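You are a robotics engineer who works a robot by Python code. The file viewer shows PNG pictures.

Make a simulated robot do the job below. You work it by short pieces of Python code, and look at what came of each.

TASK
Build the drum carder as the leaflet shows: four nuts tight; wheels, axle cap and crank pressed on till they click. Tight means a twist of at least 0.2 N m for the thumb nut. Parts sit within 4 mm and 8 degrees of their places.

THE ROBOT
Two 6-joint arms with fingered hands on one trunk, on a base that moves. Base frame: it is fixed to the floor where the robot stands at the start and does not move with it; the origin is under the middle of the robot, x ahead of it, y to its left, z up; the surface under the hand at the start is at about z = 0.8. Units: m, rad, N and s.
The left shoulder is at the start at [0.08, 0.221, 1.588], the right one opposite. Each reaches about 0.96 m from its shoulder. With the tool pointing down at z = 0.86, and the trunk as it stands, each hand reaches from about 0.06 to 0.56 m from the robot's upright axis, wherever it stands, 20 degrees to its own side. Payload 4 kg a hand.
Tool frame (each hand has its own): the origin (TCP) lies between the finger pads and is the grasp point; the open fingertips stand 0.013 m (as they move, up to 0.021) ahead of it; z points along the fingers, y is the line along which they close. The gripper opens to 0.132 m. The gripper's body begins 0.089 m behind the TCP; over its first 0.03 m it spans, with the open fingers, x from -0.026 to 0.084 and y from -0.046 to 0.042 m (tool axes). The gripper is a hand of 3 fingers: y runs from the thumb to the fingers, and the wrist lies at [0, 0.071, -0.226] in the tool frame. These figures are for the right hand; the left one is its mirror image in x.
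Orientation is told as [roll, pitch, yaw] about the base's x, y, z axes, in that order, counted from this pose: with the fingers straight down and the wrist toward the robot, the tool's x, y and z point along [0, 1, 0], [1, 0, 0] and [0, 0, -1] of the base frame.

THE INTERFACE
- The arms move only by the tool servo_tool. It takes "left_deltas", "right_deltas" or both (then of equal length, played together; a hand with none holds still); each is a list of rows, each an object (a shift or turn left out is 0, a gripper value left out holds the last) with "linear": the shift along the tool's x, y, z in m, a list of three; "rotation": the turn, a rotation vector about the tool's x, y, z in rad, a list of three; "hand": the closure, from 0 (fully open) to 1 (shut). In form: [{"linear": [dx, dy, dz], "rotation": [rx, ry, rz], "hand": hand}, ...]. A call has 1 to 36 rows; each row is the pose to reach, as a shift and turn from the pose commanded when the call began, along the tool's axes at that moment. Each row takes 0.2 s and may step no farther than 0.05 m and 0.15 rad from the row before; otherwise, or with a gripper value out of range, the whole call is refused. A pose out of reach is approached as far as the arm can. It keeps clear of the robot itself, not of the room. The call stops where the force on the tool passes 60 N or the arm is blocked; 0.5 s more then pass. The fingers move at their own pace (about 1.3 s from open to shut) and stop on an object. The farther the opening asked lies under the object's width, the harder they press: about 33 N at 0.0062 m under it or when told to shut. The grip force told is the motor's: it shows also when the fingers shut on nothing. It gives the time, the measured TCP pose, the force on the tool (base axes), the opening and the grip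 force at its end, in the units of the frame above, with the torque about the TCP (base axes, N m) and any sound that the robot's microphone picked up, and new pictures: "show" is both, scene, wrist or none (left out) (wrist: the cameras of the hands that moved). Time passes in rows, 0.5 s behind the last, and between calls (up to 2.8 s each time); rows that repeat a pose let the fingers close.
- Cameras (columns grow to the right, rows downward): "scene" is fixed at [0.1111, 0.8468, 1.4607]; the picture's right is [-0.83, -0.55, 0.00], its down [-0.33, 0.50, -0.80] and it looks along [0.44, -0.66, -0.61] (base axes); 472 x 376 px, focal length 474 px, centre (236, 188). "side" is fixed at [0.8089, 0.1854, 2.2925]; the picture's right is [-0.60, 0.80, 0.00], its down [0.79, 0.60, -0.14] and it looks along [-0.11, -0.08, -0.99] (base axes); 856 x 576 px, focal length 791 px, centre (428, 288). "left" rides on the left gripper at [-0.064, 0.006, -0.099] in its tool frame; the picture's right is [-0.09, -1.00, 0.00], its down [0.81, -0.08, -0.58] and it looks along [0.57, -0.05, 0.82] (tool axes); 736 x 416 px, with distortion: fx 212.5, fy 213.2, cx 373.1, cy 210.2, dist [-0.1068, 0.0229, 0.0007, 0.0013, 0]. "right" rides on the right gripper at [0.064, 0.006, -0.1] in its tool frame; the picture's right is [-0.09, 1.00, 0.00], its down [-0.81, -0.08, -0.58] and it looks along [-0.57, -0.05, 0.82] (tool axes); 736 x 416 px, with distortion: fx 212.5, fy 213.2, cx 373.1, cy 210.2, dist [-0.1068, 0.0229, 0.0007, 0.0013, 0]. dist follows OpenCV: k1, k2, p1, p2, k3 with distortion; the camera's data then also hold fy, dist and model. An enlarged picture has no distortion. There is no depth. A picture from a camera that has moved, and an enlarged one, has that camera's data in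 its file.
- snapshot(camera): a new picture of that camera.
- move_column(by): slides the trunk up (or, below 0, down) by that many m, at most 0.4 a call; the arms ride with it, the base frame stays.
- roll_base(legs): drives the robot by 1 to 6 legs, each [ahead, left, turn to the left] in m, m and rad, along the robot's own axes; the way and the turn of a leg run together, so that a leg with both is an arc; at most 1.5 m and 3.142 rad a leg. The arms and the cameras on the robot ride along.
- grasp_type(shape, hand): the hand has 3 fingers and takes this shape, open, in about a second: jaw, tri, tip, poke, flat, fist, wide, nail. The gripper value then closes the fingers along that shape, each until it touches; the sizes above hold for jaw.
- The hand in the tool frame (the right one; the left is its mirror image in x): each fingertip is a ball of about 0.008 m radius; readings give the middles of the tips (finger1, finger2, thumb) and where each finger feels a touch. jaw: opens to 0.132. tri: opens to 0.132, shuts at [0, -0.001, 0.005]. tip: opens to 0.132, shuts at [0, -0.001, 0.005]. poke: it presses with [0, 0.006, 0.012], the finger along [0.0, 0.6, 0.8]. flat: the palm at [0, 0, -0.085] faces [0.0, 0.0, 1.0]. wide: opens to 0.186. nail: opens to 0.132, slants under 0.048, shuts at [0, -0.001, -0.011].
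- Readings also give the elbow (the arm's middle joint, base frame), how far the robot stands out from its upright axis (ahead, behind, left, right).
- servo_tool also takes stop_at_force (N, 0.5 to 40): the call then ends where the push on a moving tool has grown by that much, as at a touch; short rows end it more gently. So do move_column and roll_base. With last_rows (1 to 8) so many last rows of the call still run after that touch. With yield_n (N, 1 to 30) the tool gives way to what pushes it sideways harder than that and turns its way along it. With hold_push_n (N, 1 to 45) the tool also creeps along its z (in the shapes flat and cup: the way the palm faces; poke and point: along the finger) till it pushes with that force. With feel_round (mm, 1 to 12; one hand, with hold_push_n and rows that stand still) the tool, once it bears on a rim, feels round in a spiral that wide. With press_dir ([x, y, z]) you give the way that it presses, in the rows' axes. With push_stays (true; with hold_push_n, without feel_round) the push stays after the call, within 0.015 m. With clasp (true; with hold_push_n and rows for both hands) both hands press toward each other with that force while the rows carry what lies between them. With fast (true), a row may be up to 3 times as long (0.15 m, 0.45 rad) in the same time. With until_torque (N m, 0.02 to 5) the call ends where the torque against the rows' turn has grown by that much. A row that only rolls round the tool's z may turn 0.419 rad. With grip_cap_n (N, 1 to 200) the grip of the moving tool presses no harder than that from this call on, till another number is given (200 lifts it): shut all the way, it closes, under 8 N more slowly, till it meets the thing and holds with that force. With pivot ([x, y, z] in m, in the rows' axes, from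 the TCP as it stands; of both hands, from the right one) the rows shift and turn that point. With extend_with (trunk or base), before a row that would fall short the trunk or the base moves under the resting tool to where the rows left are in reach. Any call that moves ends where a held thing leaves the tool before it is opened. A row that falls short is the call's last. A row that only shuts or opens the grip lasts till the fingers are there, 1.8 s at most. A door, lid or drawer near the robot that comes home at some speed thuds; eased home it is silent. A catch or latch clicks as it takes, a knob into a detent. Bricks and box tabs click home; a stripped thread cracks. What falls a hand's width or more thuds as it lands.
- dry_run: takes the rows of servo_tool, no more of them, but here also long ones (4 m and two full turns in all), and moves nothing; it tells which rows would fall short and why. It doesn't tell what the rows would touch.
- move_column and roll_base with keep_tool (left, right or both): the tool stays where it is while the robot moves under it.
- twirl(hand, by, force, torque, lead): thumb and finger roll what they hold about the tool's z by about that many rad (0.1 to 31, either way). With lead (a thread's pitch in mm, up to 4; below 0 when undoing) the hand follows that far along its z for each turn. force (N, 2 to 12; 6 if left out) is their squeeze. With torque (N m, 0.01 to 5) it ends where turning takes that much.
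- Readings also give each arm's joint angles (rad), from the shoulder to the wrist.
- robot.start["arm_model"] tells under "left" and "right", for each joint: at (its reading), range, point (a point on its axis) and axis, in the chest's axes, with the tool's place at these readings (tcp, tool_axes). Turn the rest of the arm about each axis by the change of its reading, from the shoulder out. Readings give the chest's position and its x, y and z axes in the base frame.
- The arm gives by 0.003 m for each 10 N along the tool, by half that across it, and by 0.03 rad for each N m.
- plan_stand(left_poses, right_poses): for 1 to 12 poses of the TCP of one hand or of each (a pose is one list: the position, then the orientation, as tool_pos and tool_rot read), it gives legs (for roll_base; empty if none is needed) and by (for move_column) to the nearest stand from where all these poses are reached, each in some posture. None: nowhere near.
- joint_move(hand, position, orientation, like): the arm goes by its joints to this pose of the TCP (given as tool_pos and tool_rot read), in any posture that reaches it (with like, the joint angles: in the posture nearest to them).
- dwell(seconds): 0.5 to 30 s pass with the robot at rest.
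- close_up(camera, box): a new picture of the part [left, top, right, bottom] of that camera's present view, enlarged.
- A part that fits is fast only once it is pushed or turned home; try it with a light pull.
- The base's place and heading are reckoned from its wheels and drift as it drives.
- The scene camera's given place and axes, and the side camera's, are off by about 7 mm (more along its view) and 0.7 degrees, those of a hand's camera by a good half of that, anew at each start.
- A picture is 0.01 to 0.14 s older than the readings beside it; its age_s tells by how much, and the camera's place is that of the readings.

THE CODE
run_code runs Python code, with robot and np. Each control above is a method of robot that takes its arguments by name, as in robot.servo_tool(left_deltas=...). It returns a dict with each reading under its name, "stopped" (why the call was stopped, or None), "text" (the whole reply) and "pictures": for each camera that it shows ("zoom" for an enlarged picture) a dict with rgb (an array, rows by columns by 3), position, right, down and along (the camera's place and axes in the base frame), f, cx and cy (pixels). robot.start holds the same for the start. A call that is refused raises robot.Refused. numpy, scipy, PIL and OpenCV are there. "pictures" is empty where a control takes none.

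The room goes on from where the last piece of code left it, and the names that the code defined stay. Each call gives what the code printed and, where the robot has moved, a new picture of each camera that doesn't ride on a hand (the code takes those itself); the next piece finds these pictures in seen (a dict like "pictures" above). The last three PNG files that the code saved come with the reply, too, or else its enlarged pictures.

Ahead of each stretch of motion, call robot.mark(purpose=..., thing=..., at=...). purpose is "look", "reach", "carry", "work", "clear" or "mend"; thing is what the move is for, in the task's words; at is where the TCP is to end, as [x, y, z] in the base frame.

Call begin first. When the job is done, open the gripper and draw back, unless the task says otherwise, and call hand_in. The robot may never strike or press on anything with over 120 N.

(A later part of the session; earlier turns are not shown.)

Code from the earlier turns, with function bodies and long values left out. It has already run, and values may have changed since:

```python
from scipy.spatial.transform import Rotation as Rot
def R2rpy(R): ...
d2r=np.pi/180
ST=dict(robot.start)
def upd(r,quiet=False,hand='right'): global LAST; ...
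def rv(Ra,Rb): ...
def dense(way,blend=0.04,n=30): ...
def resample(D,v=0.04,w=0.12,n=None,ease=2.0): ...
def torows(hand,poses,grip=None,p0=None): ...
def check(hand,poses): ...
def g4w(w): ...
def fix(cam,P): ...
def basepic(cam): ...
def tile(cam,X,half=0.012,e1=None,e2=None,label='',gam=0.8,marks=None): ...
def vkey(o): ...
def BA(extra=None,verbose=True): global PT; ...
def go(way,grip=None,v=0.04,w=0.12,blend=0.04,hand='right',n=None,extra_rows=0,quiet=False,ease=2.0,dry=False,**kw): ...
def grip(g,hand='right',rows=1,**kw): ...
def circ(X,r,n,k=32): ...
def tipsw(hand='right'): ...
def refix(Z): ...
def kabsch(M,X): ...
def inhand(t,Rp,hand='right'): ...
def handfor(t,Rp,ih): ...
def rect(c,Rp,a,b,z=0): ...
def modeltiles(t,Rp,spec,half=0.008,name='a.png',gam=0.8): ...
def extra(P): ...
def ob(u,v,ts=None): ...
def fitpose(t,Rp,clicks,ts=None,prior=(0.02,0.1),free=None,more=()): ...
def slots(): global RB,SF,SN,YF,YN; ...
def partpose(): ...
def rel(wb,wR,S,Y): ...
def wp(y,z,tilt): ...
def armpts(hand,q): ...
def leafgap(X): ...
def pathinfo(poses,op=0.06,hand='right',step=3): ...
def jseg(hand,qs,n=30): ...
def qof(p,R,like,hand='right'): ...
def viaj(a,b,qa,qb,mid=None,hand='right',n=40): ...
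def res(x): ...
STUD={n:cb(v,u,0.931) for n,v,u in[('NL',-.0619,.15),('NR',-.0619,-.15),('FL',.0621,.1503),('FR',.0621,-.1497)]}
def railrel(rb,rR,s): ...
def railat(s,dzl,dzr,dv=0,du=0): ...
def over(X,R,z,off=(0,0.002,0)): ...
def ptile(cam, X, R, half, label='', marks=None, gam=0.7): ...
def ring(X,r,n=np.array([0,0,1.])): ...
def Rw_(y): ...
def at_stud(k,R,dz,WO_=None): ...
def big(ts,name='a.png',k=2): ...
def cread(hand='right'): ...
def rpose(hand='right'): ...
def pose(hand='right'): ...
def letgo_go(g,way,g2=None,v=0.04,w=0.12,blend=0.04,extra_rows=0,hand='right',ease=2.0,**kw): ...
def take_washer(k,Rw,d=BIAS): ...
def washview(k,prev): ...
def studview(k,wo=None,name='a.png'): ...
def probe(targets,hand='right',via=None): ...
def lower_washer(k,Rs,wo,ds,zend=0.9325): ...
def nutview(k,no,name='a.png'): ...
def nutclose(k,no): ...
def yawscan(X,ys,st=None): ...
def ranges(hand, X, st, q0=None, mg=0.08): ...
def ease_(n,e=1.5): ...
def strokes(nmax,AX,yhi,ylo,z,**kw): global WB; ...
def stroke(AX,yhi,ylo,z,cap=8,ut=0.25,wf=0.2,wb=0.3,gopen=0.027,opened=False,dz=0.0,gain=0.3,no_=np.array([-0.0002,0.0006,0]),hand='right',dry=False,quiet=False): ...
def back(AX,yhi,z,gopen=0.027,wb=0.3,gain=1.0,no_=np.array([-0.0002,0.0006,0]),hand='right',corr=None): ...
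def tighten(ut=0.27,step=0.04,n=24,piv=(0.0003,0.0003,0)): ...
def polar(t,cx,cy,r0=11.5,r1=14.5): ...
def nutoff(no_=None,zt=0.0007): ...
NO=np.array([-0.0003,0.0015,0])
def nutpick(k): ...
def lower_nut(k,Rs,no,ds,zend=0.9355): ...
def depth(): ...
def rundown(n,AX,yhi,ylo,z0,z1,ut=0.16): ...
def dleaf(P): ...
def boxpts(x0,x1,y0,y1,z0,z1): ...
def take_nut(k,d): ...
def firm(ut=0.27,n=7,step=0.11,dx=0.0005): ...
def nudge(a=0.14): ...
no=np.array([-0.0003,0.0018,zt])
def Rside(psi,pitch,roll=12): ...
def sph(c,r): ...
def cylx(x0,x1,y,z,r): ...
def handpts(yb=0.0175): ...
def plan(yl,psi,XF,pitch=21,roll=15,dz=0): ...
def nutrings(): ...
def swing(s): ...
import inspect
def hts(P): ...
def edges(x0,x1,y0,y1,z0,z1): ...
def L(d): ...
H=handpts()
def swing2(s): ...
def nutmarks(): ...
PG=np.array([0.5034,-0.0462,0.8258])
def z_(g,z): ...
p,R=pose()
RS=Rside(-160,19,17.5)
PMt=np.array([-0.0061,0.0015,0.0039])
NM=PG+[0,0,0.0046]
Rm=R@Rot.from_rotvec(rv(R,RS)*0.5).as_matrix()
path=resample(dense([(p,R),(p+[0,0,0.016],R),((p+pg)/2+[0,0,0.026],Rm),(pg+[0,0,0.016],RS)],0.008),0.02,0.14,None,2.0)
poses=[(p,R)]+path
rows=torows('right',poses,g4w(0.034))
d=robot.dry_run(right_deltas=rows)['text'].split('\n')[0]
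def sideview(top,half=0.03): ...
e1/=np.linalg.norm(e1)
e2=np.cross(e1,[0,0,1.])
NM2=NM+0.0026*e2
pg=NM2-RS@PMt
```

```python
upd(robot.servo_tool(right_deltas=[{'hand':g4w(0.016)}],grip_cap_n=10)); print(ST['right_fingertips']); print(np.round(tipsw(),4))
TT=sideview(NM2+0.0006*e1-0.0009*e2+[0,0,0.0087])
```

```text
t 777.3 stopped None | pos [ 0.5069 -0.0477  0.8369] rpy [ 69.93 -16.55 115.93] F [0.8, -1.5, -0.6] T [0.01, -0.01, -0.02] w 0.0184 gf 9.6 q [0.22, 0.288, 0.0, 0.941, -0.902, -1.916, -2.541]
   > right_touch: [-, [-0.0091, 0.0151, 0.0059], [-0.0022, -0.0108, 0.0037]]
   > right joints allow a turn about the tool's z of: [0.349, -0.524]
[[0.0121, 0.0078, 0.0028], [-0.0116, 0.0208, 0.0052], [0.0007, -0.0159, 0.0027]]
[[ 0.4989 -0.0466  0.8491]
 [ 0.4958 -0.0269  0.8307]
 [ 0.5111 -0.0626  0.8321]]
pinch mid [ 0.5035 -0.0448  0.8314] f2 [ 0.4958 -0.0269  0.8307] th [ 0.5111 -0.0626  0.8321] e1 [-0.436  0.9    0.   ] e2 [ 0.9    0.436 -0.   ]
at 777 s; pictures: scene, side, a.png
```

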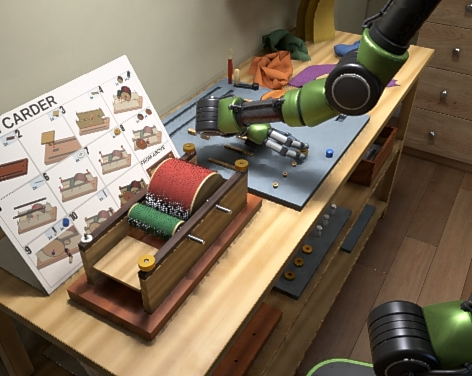

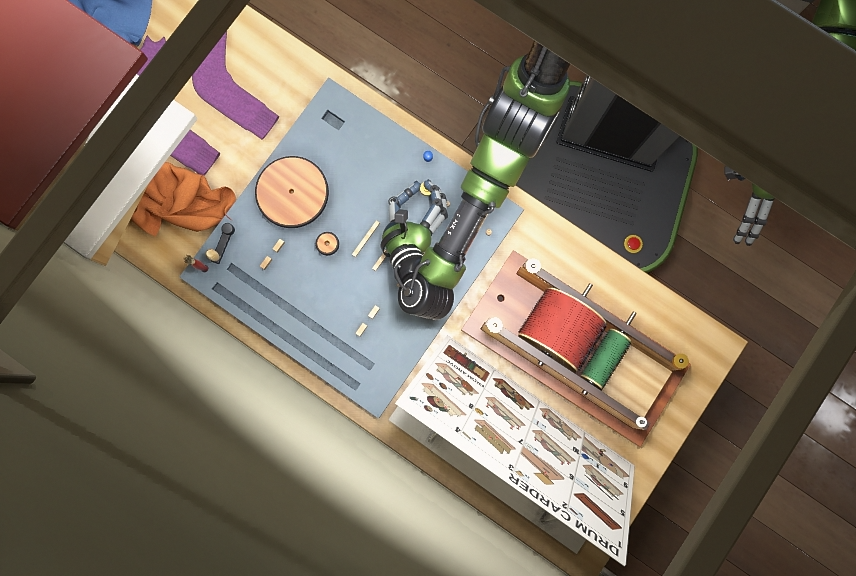

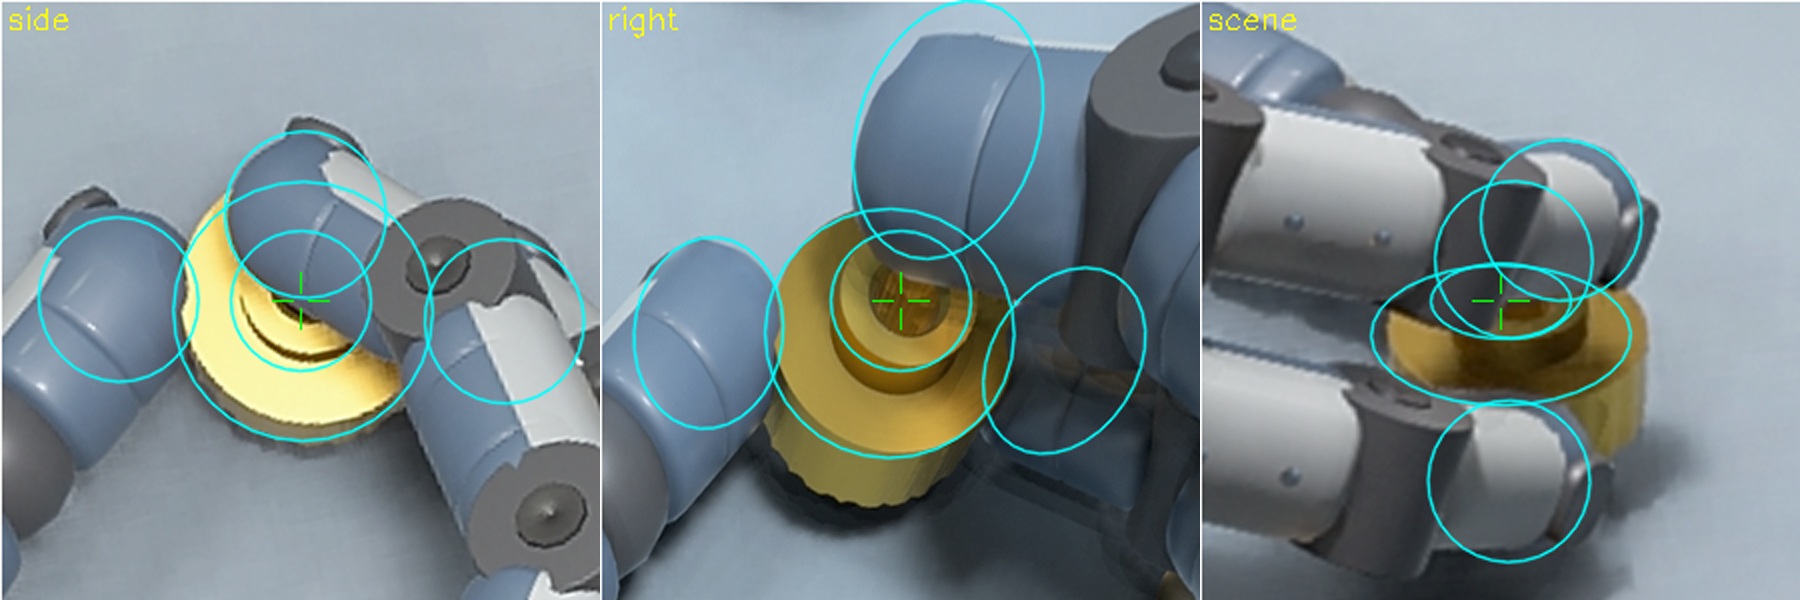

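```python
p,R=pose(); ft=np.array(ST['right_fingertips']); PMt=(ft[1]+ft[2])/2; M0=p+R@PMt; R0=R.copy()
Nc=NM2+0.0012*e1-0.0009*e2; Nc[2]=PG[2]+0.0093
NF=R.T@(Nc-p); NA=R.T@np.array([0,0,1.]); print('face centre - pinch',Nc-M0)
a=R@(ft[1]-ft[2]); a[2]=0; a/=np.linalg.norm(a); a=-a
M1=np.array([0.540,-0.115,0.8372])
def swing2(s):
    Rr=Rot.from_rotvec(a*82*d2r*s).as_matrix()@R0
    M=M0+(M1-M0)*s; M[2]=0.8172+0.027+0.004*np.sin(np.pi*s)-0.008*s*s; return M-Rr@PMt,Rr
H['f1']=handpts(0.009)['f1']; H['f2']=handpts(0.0208)['f2']
for s in np.linspace(0,1,6):
    q,Rr=swing2(s); print(round(s,1),{k:round(1e3*float(((q+v@Rr.T)[:,2]-hts(q+v@Rr.T)).min()),1) for k,v in H.items()},np.round(R2rpy(Rr)/d2r))
poses=[(p+[0,0,0.003],R),(p+[0,0,0.008],R)]+[swing2(s) for s in [0.0]+list(ease_(15,1.0))]
check('right',poses); d=robot.dry_run(right_deltas=torows('right',poses))['text'].split('\n')[0]; print(d)
if d.startswith('every'):
    upd(robot.servo_tool(right_deltas=torows('right',poses))); print(ST['right_fingertips'])
    X,n,m=nutmarks(); print(X,n,'tilt',np.degrees(np.arccos(n[2])))
    big([tile(c,X,0.03,e1='v',label=c,marks=m) for c in('side','right','scene')])
```

```text
face centre - pinch [0.00095213 0.00038883 0.00370183]
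0.0 {'f2': 12.2, 'f1': 21.2, 'th': 15.8, 'palm': 18.5, 'box': 20.2, 'knuckle': 14.7} [ 70. -17. 116.]
0.2 {'f2': 3.1, 'f1': 24.8, 'th': 15.7, 'palm': 52.0, 'box': 59.5, 'knuckle': 27.7} [ 53. -15. 121.]
0.4 {'f2': 4.3, 'f1': 28.2, 'th': 15.2, 'palm': 70.4, 'box': 82.2, 'knuckle': 39.1} [ 36. -12. 125.]
0.6 {'f2': 15.7, 'f1': 22.1, 'th': 13.7, 'palm': 99.0, 'box': 114.4, 'knuckle': 47.5} [ 20.  -9. 128.]
0.8 {'f2': 13.5, 'f1': 14.3, 'th': 11.3, 'palm': 111.3, 'box': 129.2, 'knuckle': 52.0} [  4.  -4. 129.]
1.0 {'f2': 8.2, 'f1': 3.4, 'th': 6.0, 'palm': 102.8, 'box': 130.4, 'knuckle': 48.3} [-12.   0. 130.]
  IK: lim margin 0.07, maxstep 0.14, end q [ 0.85 -0.33  0.    2.   -0.12 -0.95 -2.66] min|q6| 0.95
every row is in reach
t 781.5 stopped None | pos [ 0.5358 -0.1217  0.8385] rpy [-11.46   0.47 129.88] F [0.8, 0.1, -0.4] T [-0.01, 0.02, -0.02] w 0.0178 gf 10.4 q [0.838, -0.337, 0.0, 2.005, -0.134, -0.948, -2.639]
   > right_touch: [-, [-0.0092, 0.0145, 0.0034], [-0.0015, -0.0103, 0.0041]]
   > right joints allow a turn about the tool's z of: [1.571, -0.175]
[[0.012, 0.0068, 0.0022], [-0.0118, 0.0191, 0.0047], [-0.0004, -0.0169, 0.0039]]
[ 0.53570268 -0.11727869  0.83724045] [-0.91070882 -0.38818784  0.14113697] tilt 81.88635673867022
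at 781 s; pictures: scene, side, a.png
```

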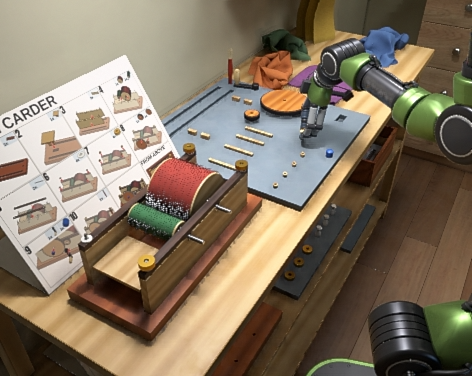

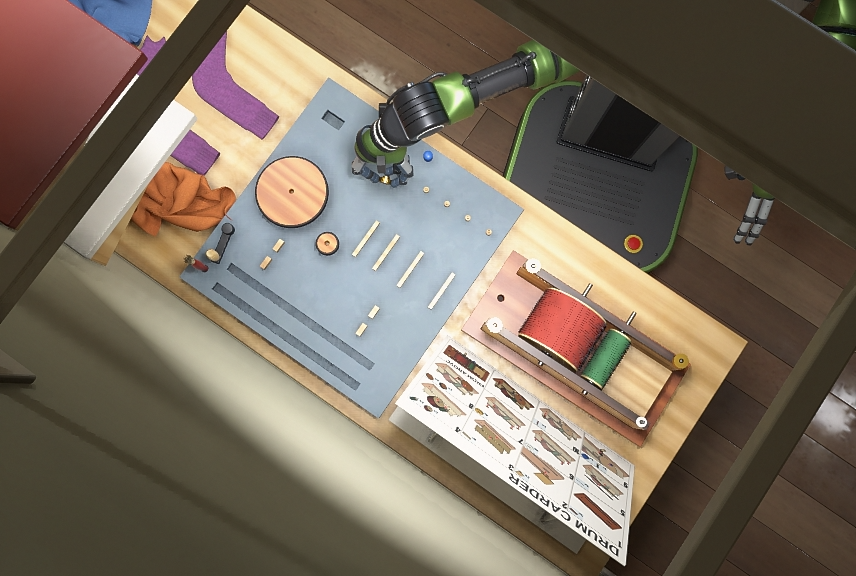

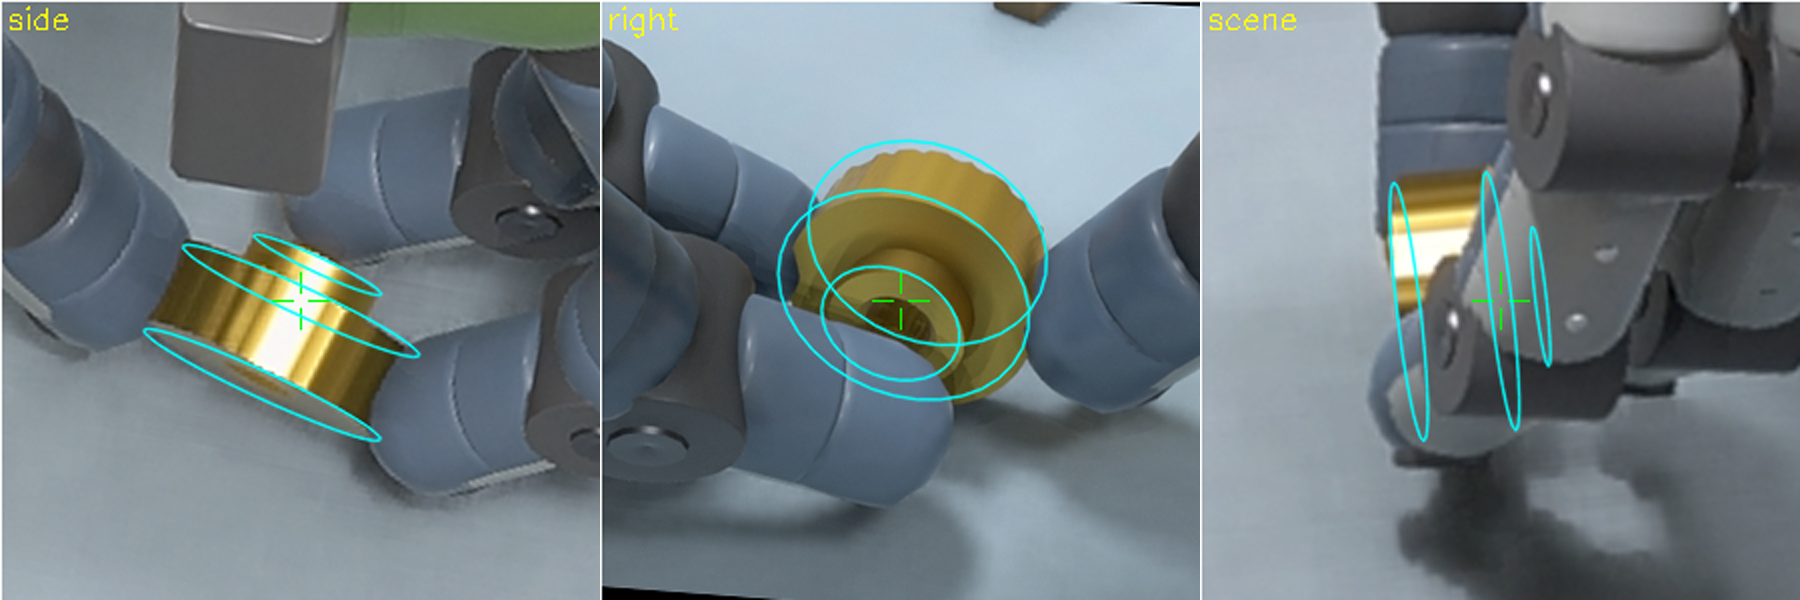

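```python
p,R=pose()
upd(robot.servo_tool(right_deltas=[{'linear':L([0,0,-z])} for z in(0.002,0.0035,0.0045,0.0053,0.006,0.0067,0.0074)],stop_at_force=1.3)); print(ST['right_fingertips'])
X,n,m=nutmarks(); print(X,n,'tilt',np.degrees(np.arccos(n[2])),'lowest',X[2]-0.0093*n[2]-0.013*np.hypot(n[0],n[1]))
big([tile(c,X,0.03,e1='v',label=c,marks=m) for c in('side','right','scene')])
```

```text
t 783.5 stopped stopped in row 7 (right hand): the force on the tool changed by as much as was asked; the commanded pose now lies on the row's line, as far along as the tool got | pos [ 0.5351 -0.1214  0.834 ] rpy [-11.46   0.55 129.82] F [-0.3, -0.5, 1.8] T [0.01, -0.04, 0.01] w 0.0178 gf 10.0 q [0.838, -0.337, 0.0, 1.988, -0.136, -0.932, -2.635]
   > right_touch: [-, [-0.0103, 0.0144, 0.0034], [-0.0019, -0.011, 0.0035]]
   > right joints allow a turn about the tool's z of: [1.571, -0.175]
   > stopped in row 7 (right hand): the force on the tool changed by as much as was asked; the commanded pose now lies on the row's line, as far along as the tool got
[[0.012, 0.0068, 0.0022], [-0.0118, 0.0191, 0.0047], [-0.0004, -0.0169, 0.0039]]
[ 0.53502861 -0.11704916  0.83274684] [-0.91123244 -0.38711084  0.14071476] tilt 81.91079152567328 lowest 0.8185675402443868
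at 783 s; pictures: scene, side, a.png
```

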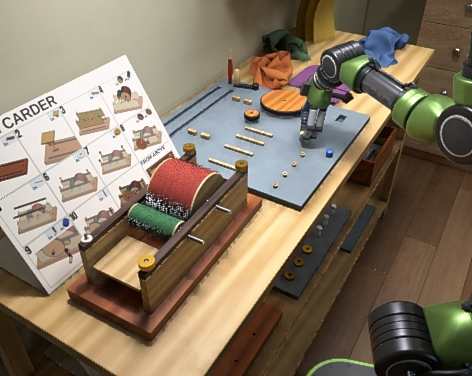

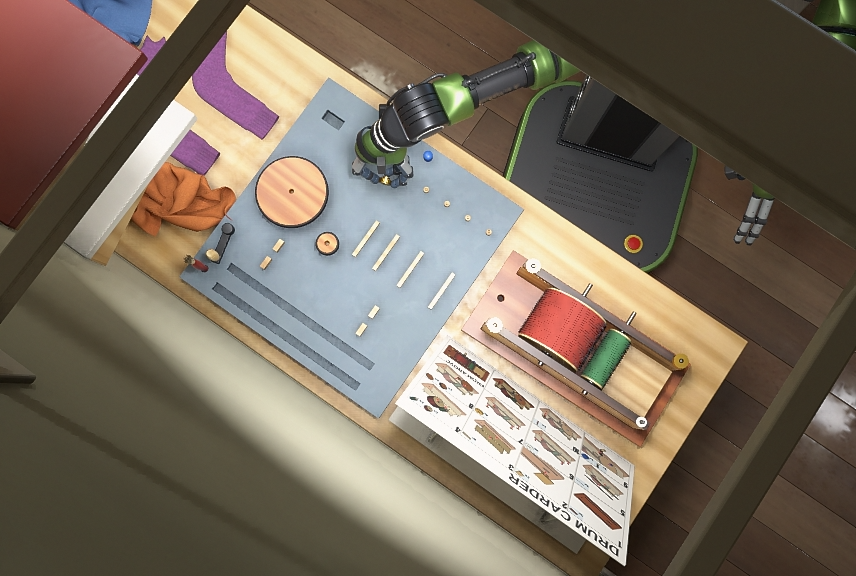

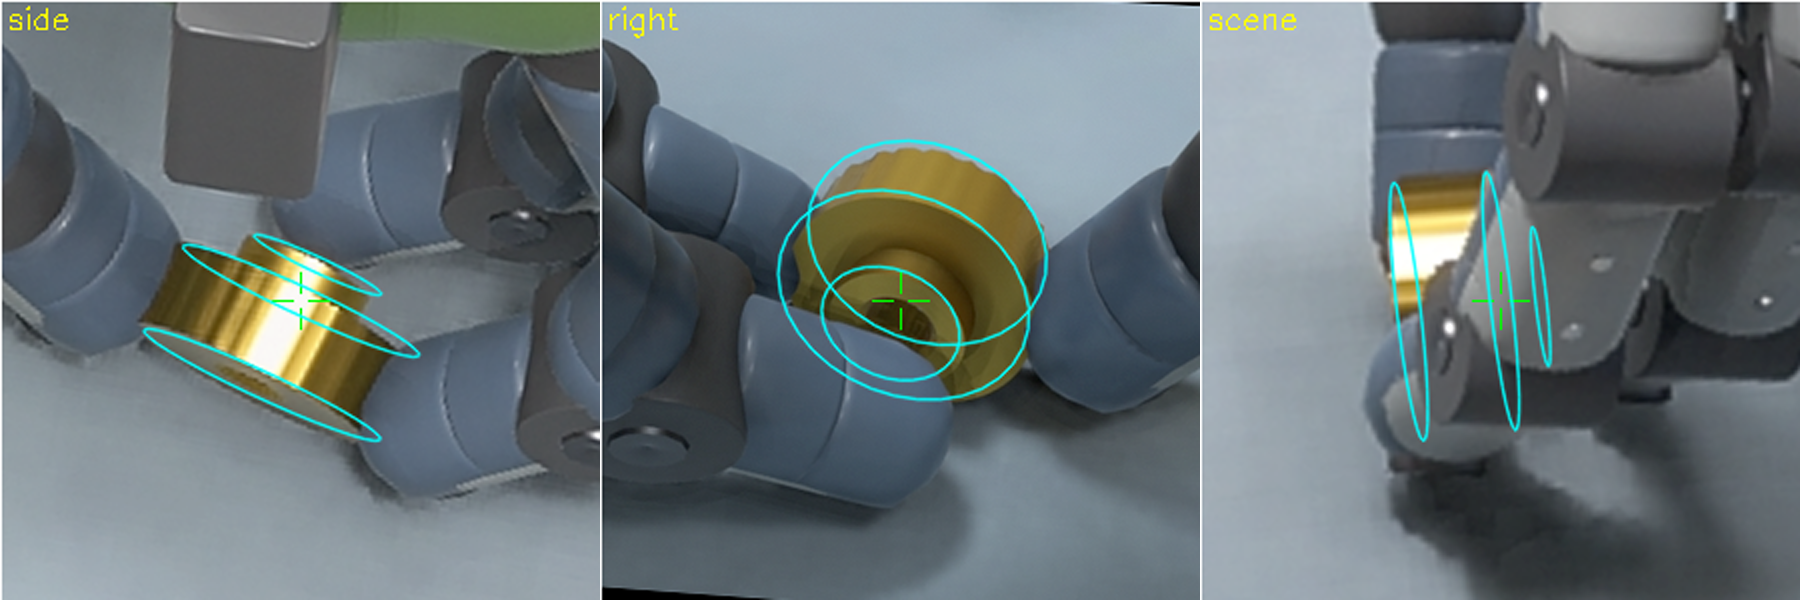

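```python
upd(robot.servo_tool(right_deltas=[{'hand':g4w(0.034)}])); print(ST['right_fingertips'])
big([tile(c,X,0.03,e1='v',label=c,marks=m) for c in('side','right','scene')])
```

```text
t 785.2 stopped None | pos [ 0.5352 -0.1217  0.8345] rpy [-11.41   0.53 129.84] F [0.7, 0.5, 2.2] T [0.03, 0.05, 0.03] w 0.0359 gf 0.0 q [0.838, -0.335, 0.0, 1.99, -0.136, -0.934, -2.635]
   > right_touch: [[0.0161, 0.0239, 0.0142], -, -]
   > right joints allow a turn about the tool's z of: [1.571, -0.175]
[[0.0112, 0.025, 0.0047], [-0.0117, 0.0247, 0.0048], [-0.0001, -0.0255, 0.0043]]
at 785 s; pictures: scene, side, a.png
```

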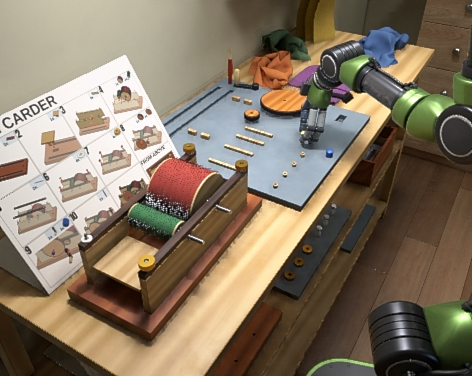

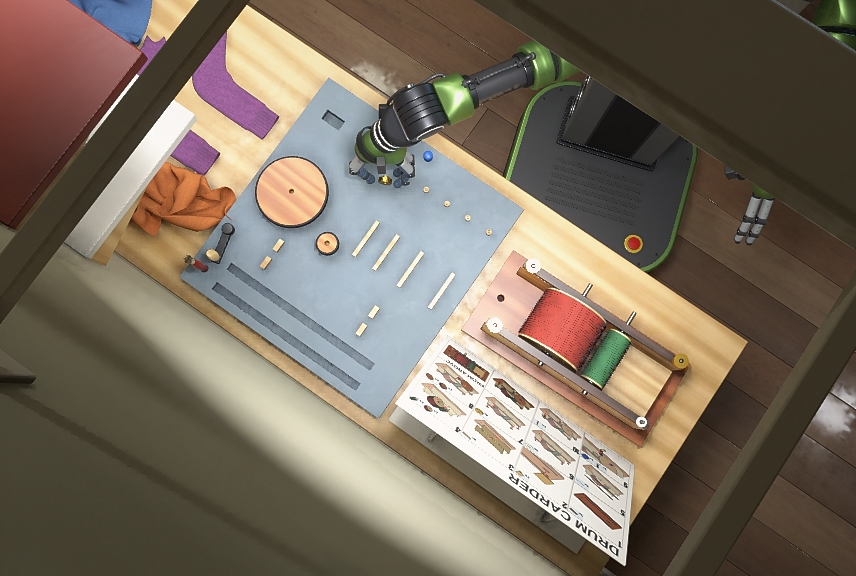

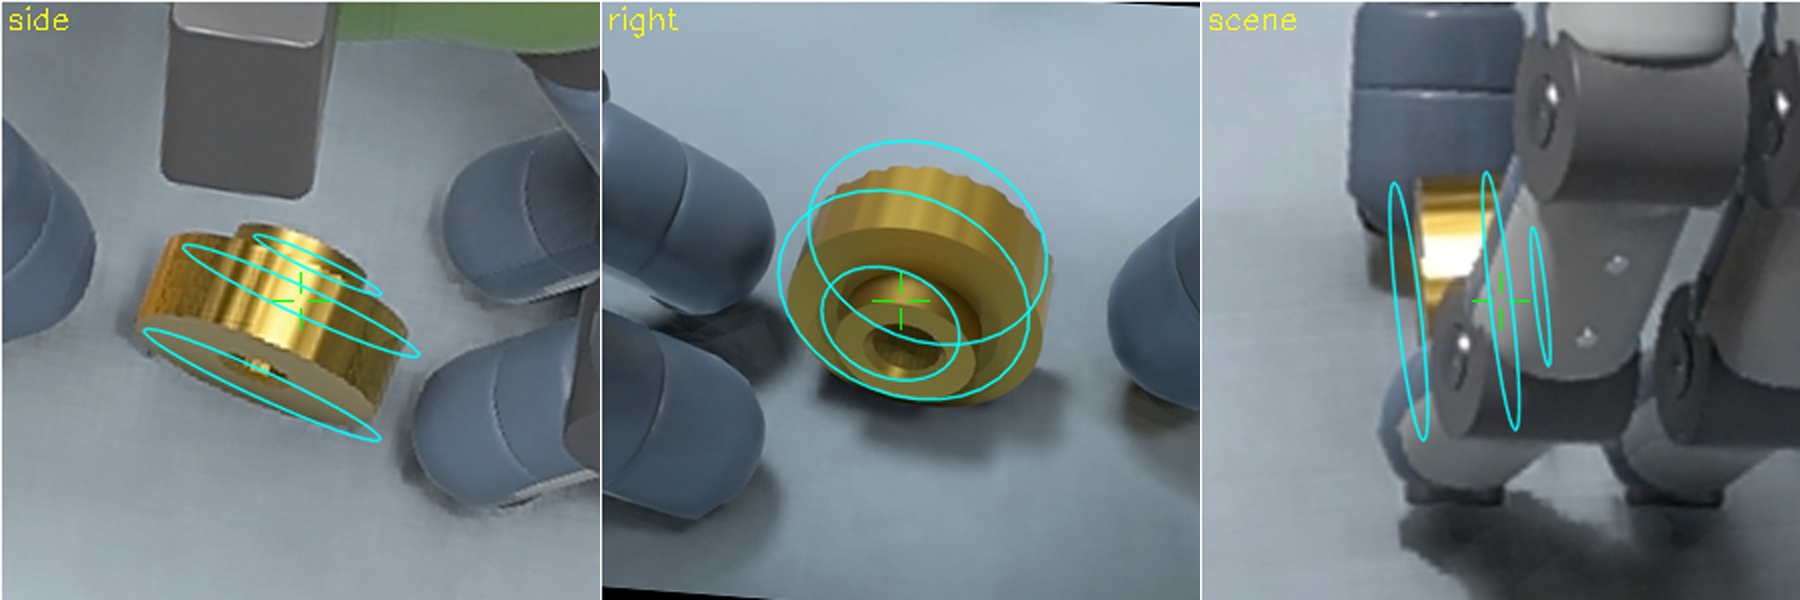

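```python
p,R=pose(); nh=n*[1,1,0]; nh/=np.linalg.norm(nh); lat=np.cross(nh,[0,0,1.]); lat*=np.sign(lat@R[:,1])
Cf=X+0.0016*nh-0.0008*lat; Cf[2]=0.8302; Cb=Cf-0.0093*nh
TH=np.array([0,-0.0255,0.004]); T0=p+R@TH; print('thumb rel',np.round([(T0-Cb)@nh,(T0-Cb)@lat,T0[2]],4))
Rv=Rw_(118)
def Rs_(s): return R@Rot.from_rotvec(rv(R,Rv)*s).as_matrix()
def tp(a_,l_,z,s): q=Cb+a_*nh+l_*lat; q[2]=z; return q-Rs_(s)@TH,Rs_(s)
a0,l0=(T0-Cb)@nh,(T0-Cb)@lat
poses=[tp(a0-0.001,l0,T0[2]+0.004,0.1),tp(-0.008,l0,0.839,0.4),tp(-0.015,l0+0.006,0.841,0.7),tp(-0.016,-0.008,0.841,1),tp(-0.015,0,0.841,1),tp(-0.012,0,0.841,1),tp(-0.008,0,0.841,1),tp(-0.004,0,0.841,1),tp(0.0,0,0.841,1),tp(0.003,0,0.842,1)]
rows=torows('right',poses); d=robot.dry_run(right_deltas=rows)['text'].split('\n')[0]; print(d)
if d.startswith('every'):
    upd(robot.servo_tool(right_deltas=rows))
    Y=Cf+0.012*nh; Y[2]=0.8305
    big([tile(c,Y,0.03,label=c,marks=[ring(Y,0.013)]) for c in('side','right')]+[tile('scene',Y,0.03,e1='v')]); print(Y)
```

```text
thumb rel [ 0.0012 -0.0277  0.8308]
every row is in reach
t 787.6 stopped None | pos [ 0.5293 -0.0934  0.8453] rpy [-1.0000e-01  0.0000e+00  1.1807e+02] F [0.2, -0.1, 0.3] T [-0.02, 0.0, -0.01] w 0.035 gf 0.1 q [0.559, -0.291, 0.0, 2.002, -0.546, -1.264, -2.215]
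   > right joints allow a turn about the tool's z of: [1.047, -0.524]
[ 0.5228241  -0.12310308  0.8305    ]
at 788 s; pictures: scene, side, a.png
```

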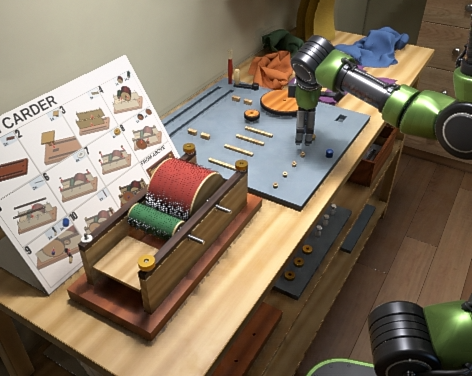

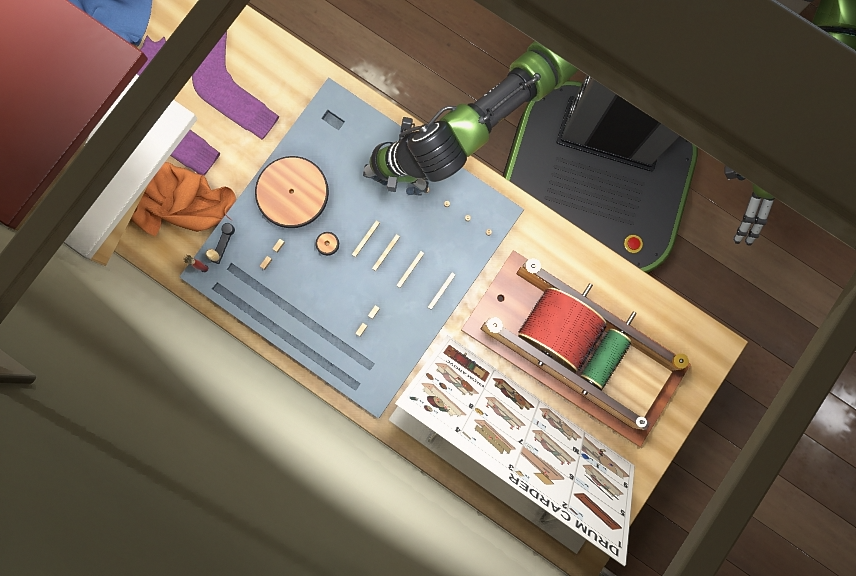

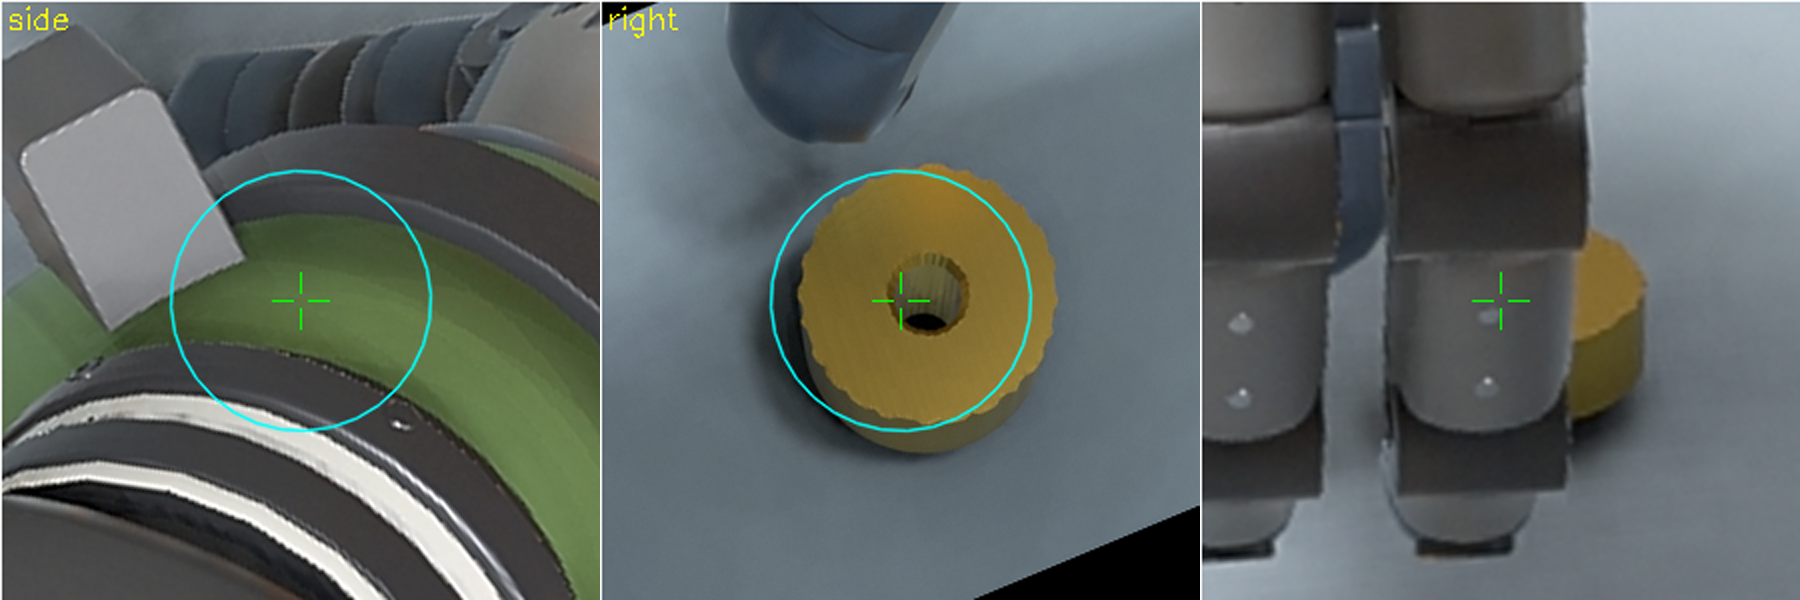

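```python
PT['n4']=np.array([0.5235,-0.1259,0.8305]); p,R=pose(); Rn=Rw_(122); h=PT['n4']-Rn@NO; h[2]=0.846
robot.mark(purpose='reach',thing='thumb nut',at=[float(h[0]),float(h[1]),0.832])
go([(p+[0.001,-0.002,0.004],R),(h+[0,0,0.004],Rn),(h,Rn)],grip=g4w(0.037),v=0.012,blend=0.003,ease=1.5)
big([nutpick('n4')]); p,R=pose(); print(R.T@(PT['n4']-p))
```

```text
t 789.5 stopped None | pos [ 0.5231 -0.1269  0.8449] rpy [ 1.6000e-01 -1.0000e-01  1.2189e+02] F [-0.7, 0.4, 0.6] T [0.03, 0.03, 0.05] w 0.038 gf 0.0 q [0.693, -0.288, 0.0, 2.002, -0.454, -1.176, -2.405]
   > right joints allow a turn about the tool's z of: [1.222, -0.349]
[-0.00091142  0.0006196   0.01441314]
at 789 s; pictures: scene, side, a.png
```

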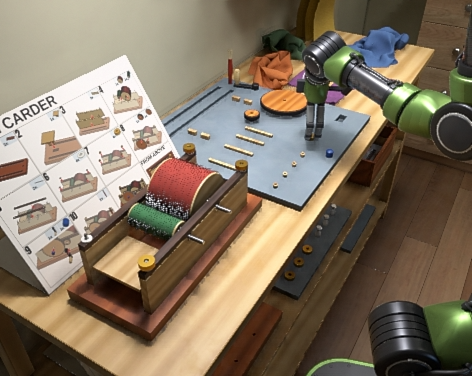

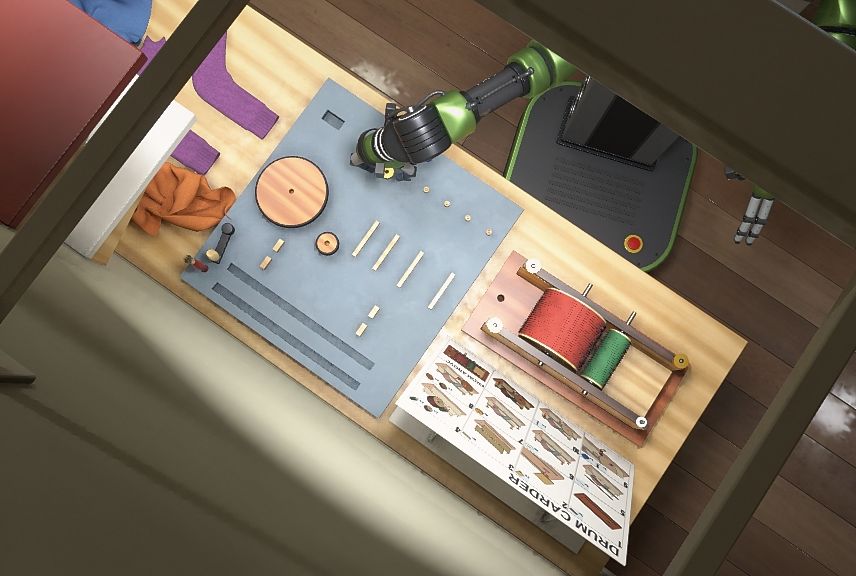

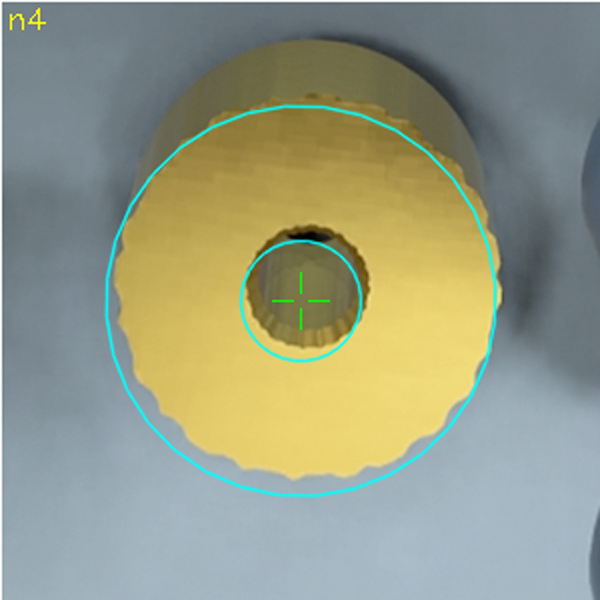

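```python
p,R=pose(); pg=PT['n4']+R@np.array([0.0008,0.0005,0])-Rn@NO; pg[2]=0.8315
go([(pg,Rn)],v=0.004,ease=1,stop_at_force=2.5)
grip(g4w(0.014),grip_cap_n=12)
p,R=pose(); print('nut top in tool z',p[2]-0.8305)
X=p+R@no; big([ptile('right',X,R,0.018,'nut',marks=[ring(X,0.013,R[:,2]),ring(X,0.004,R[:,2])])])
hv=at_stud('FL',Rw_(208),0.042,no)
way=[(p+[0,0,0.03],R),(np.array([0.545,-0.03,0.90]),Rw_(122)),(np.array([0.58,0.12,0.995]),Rw_(140)),(np.array([0.595,0.3,1.005]),Rw_(175)),(hv+[-0.005,-0.03,0.02],Rw_(205)),(hv,Rw_(208))]
go(way,v=0.03,w=0.1,blend=0.05,dry=True)
```

```text
t 791.4 stopped None | pos [ 0.5233 -0.1276  0.8328] rpy [  0.21  -0.14 121.8 ] F [-0.4, 0.1, 0.6] T [0.0, 0.02, 0.02] w 0.038 gf 0.1 q [0.696, -0.288, 0.0, 1.962, -0.461, -1.138, -2.389]
   > right joints allow a turn about the tool's z of: [1.396, -0.349]
t 792.7 stopped None | pos [ 0.5235 -0.1279  0.8319] rpy [ 1.2000e-01 -1.0000e-02  1.2186e+02] F [-0.9, 0.4, 1.2] T [0.0, -0.05, 0.0] w 0.022 gf 11.5 q [0.695, -0.286, 0.0, 1.96, -0.461, -1.138, -2.388]
   > right_touch: [[0.0088, 0.012, 0.005], [-0.0071, 0.0117, 0.0037], [0.0006, -0.0109, 0.0037]]
   > right joints allow a turn about the tool's z of: [1.396, -0.349]
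   tips [[0.0115, 0.0168, 0.0049], [-0.0124, 0.0167, 0.0043], [0.0, -0.0175, 0.0032]]
nut top in tool z 0.0013629732481155177
  IK: lim margin 0.24, maxstep 0.11, end q [-0.57  0.53  0.    1.35 -0.29 -1.25 -2.7 ] min|q6| 1.15
26 rows: every row is in reach
at 793 s; pictures: scene, side, a.png
```

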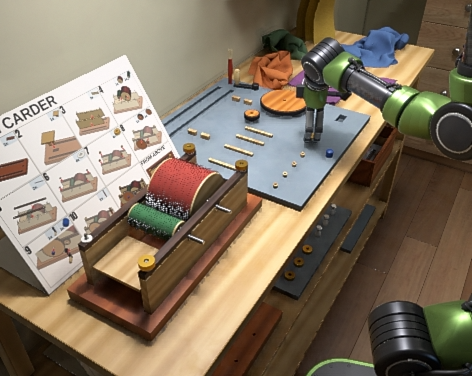

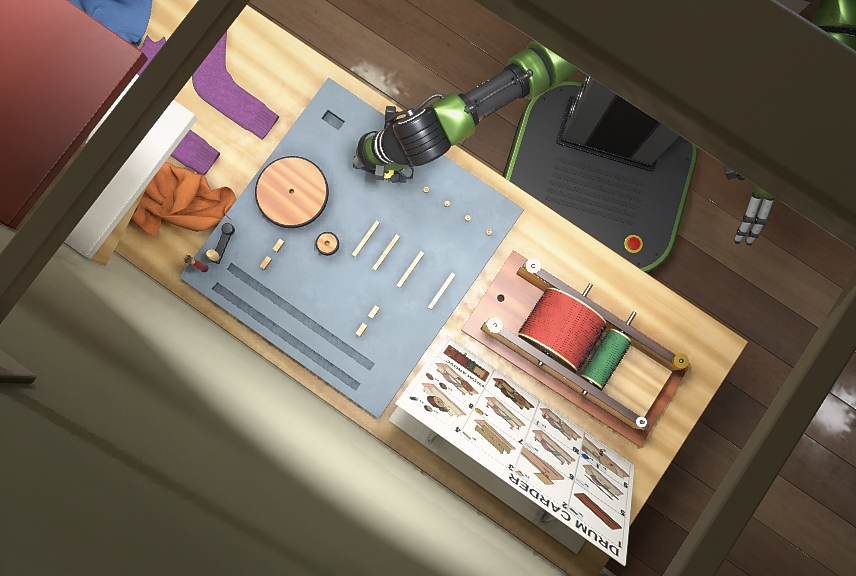

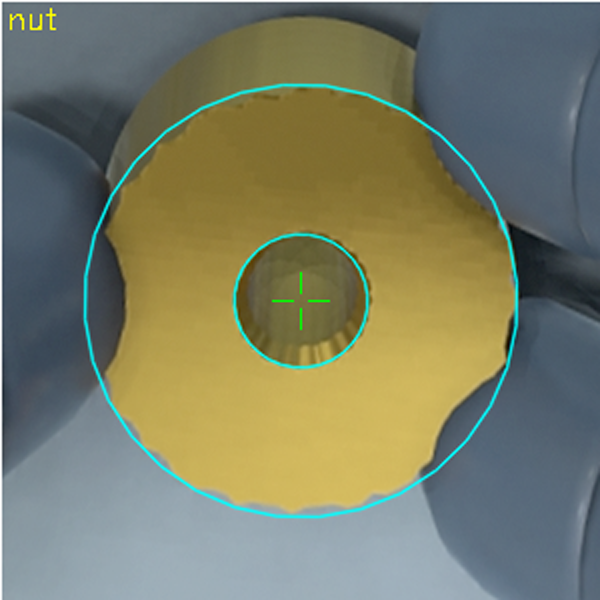

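```python
robot.mark(purpose='carry',thing='thumb nut',at=[float(STUD['FL'][0]),float(STUD['FL'][1]),0.937])
go(way,v=0.03,w=0.1,blend=0.05); print(ST['right_fingertips'])
nutview('FL',no)
```

```text
IK: lim margin 0.24, maxstep 0.11, end q [-0.57  0.53  0.    1.35 -0.29 -1.25 -2.7 ] min|q6| 1.15
t 799.2 stopped None | pos [0.6233 0.5119 0.973 ] rpy [ 4.1000e-01  9.0000e-02 -1.5196e+02] F [0.2, 0.0, 0.0] T [-0.01, -0.01, -0.02] w 0.0206 gf 12.0 q [-0.586, 0.538, 0.0, 1.351, -0.305, -1.255, -2.693]
   > right_touch: [[0.0077, 0.0118, 0.005], [-0.0078, 0.0119, 0.0039], [0.0004, -0.011, 0.0039]]
   > right joints allow a turn about the tool's z of: [2.094, -0.175]
[[0.0115, 0.0168, 0.0049], [-0.0119, 0.0163, 0.0052], [0.0, -0.0175, 0.0032]]
nut-stud in tool axes [ -1.9   0.9 -41.8]
at 799 s; pictures: scene, side, a.png, b.png
```

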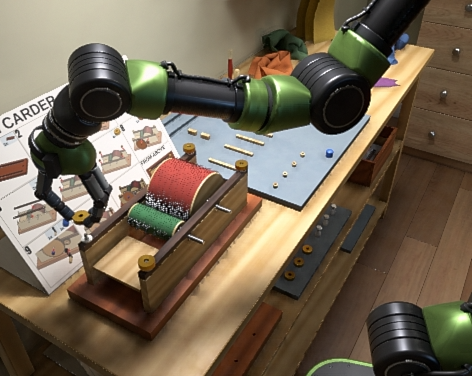

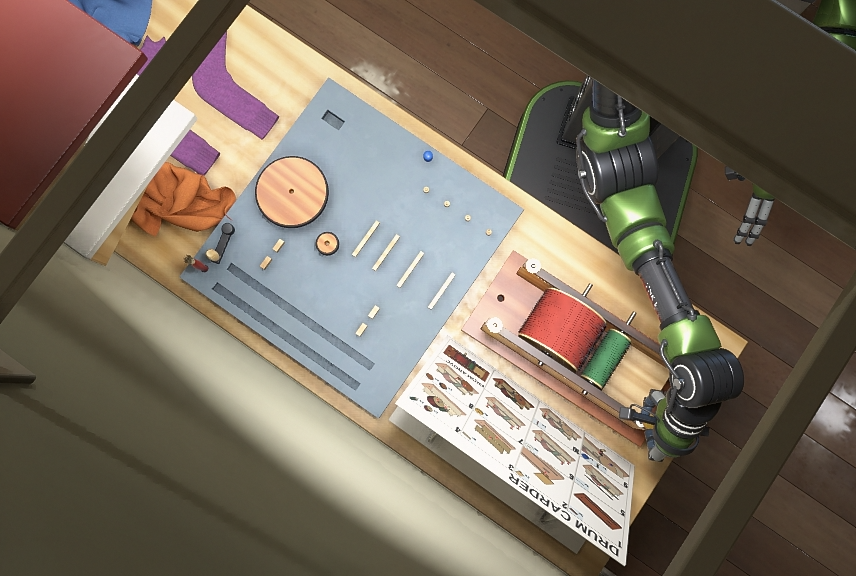

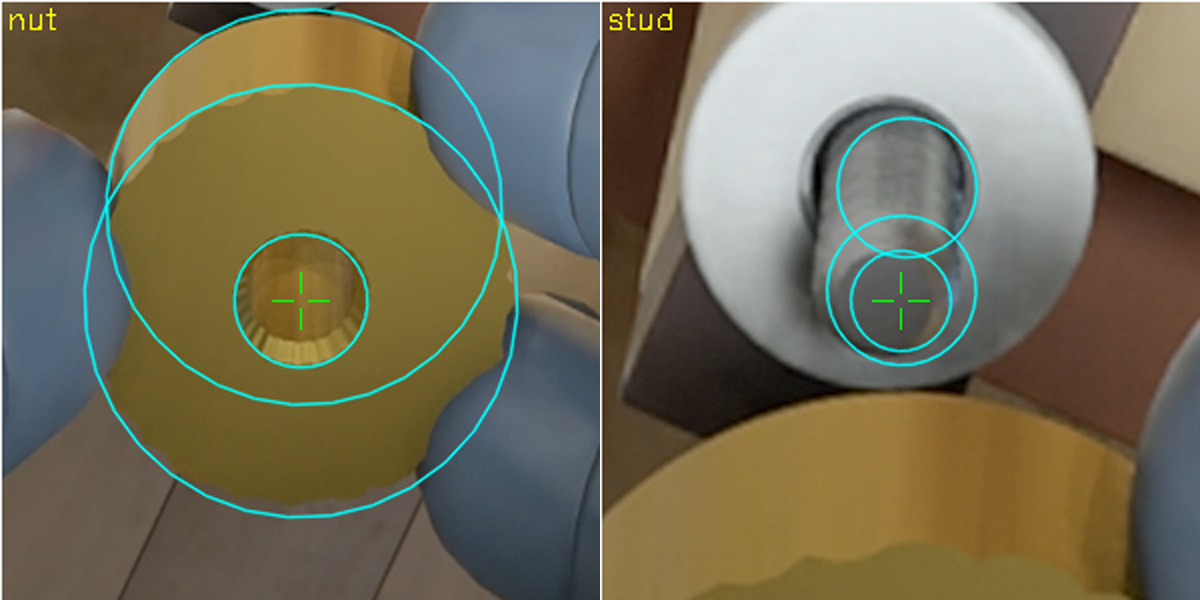

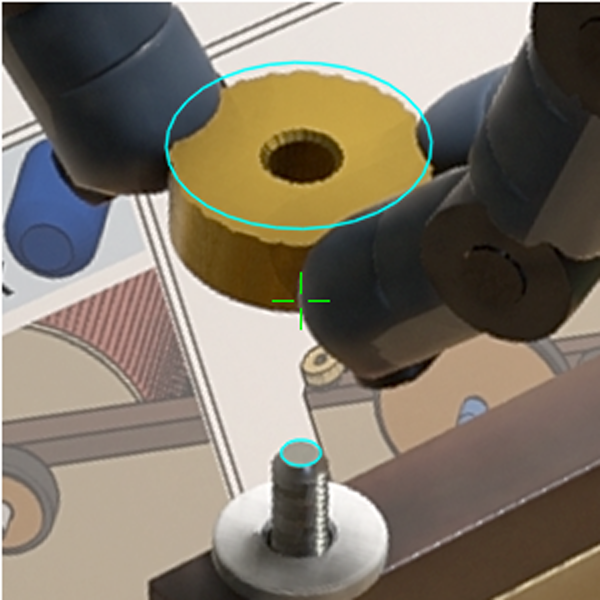

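```python
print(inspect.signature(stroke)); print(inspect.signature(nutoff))
lower_nut('FL',Rw_(208),no,(0.0001,-0.0006))
```

```text
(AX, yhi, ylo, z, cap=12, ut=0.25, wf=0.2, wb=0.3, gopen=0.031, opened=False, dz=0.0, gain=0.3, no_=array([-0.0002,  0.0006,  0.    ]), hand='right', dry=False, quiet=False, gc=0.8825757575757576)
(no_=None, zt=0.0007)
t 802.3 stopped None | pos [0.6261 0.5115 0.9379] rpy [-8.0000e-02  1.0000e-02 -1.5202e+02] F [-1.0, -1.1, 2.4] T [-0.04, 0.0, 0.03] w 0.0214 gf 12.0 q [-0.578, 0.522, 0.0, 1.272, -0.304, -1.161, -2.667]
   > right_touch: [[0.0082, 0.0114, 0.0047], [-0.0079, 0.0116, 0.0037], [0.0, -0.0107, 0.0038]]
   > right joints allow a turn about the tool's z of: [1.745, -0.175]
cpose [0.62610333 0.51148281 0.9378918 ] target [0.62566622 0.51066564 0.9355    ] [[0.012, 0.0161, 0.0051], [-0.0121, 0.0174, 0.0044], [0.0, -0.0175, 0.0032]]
at 802 s; pictures: scene, side, a.png
```

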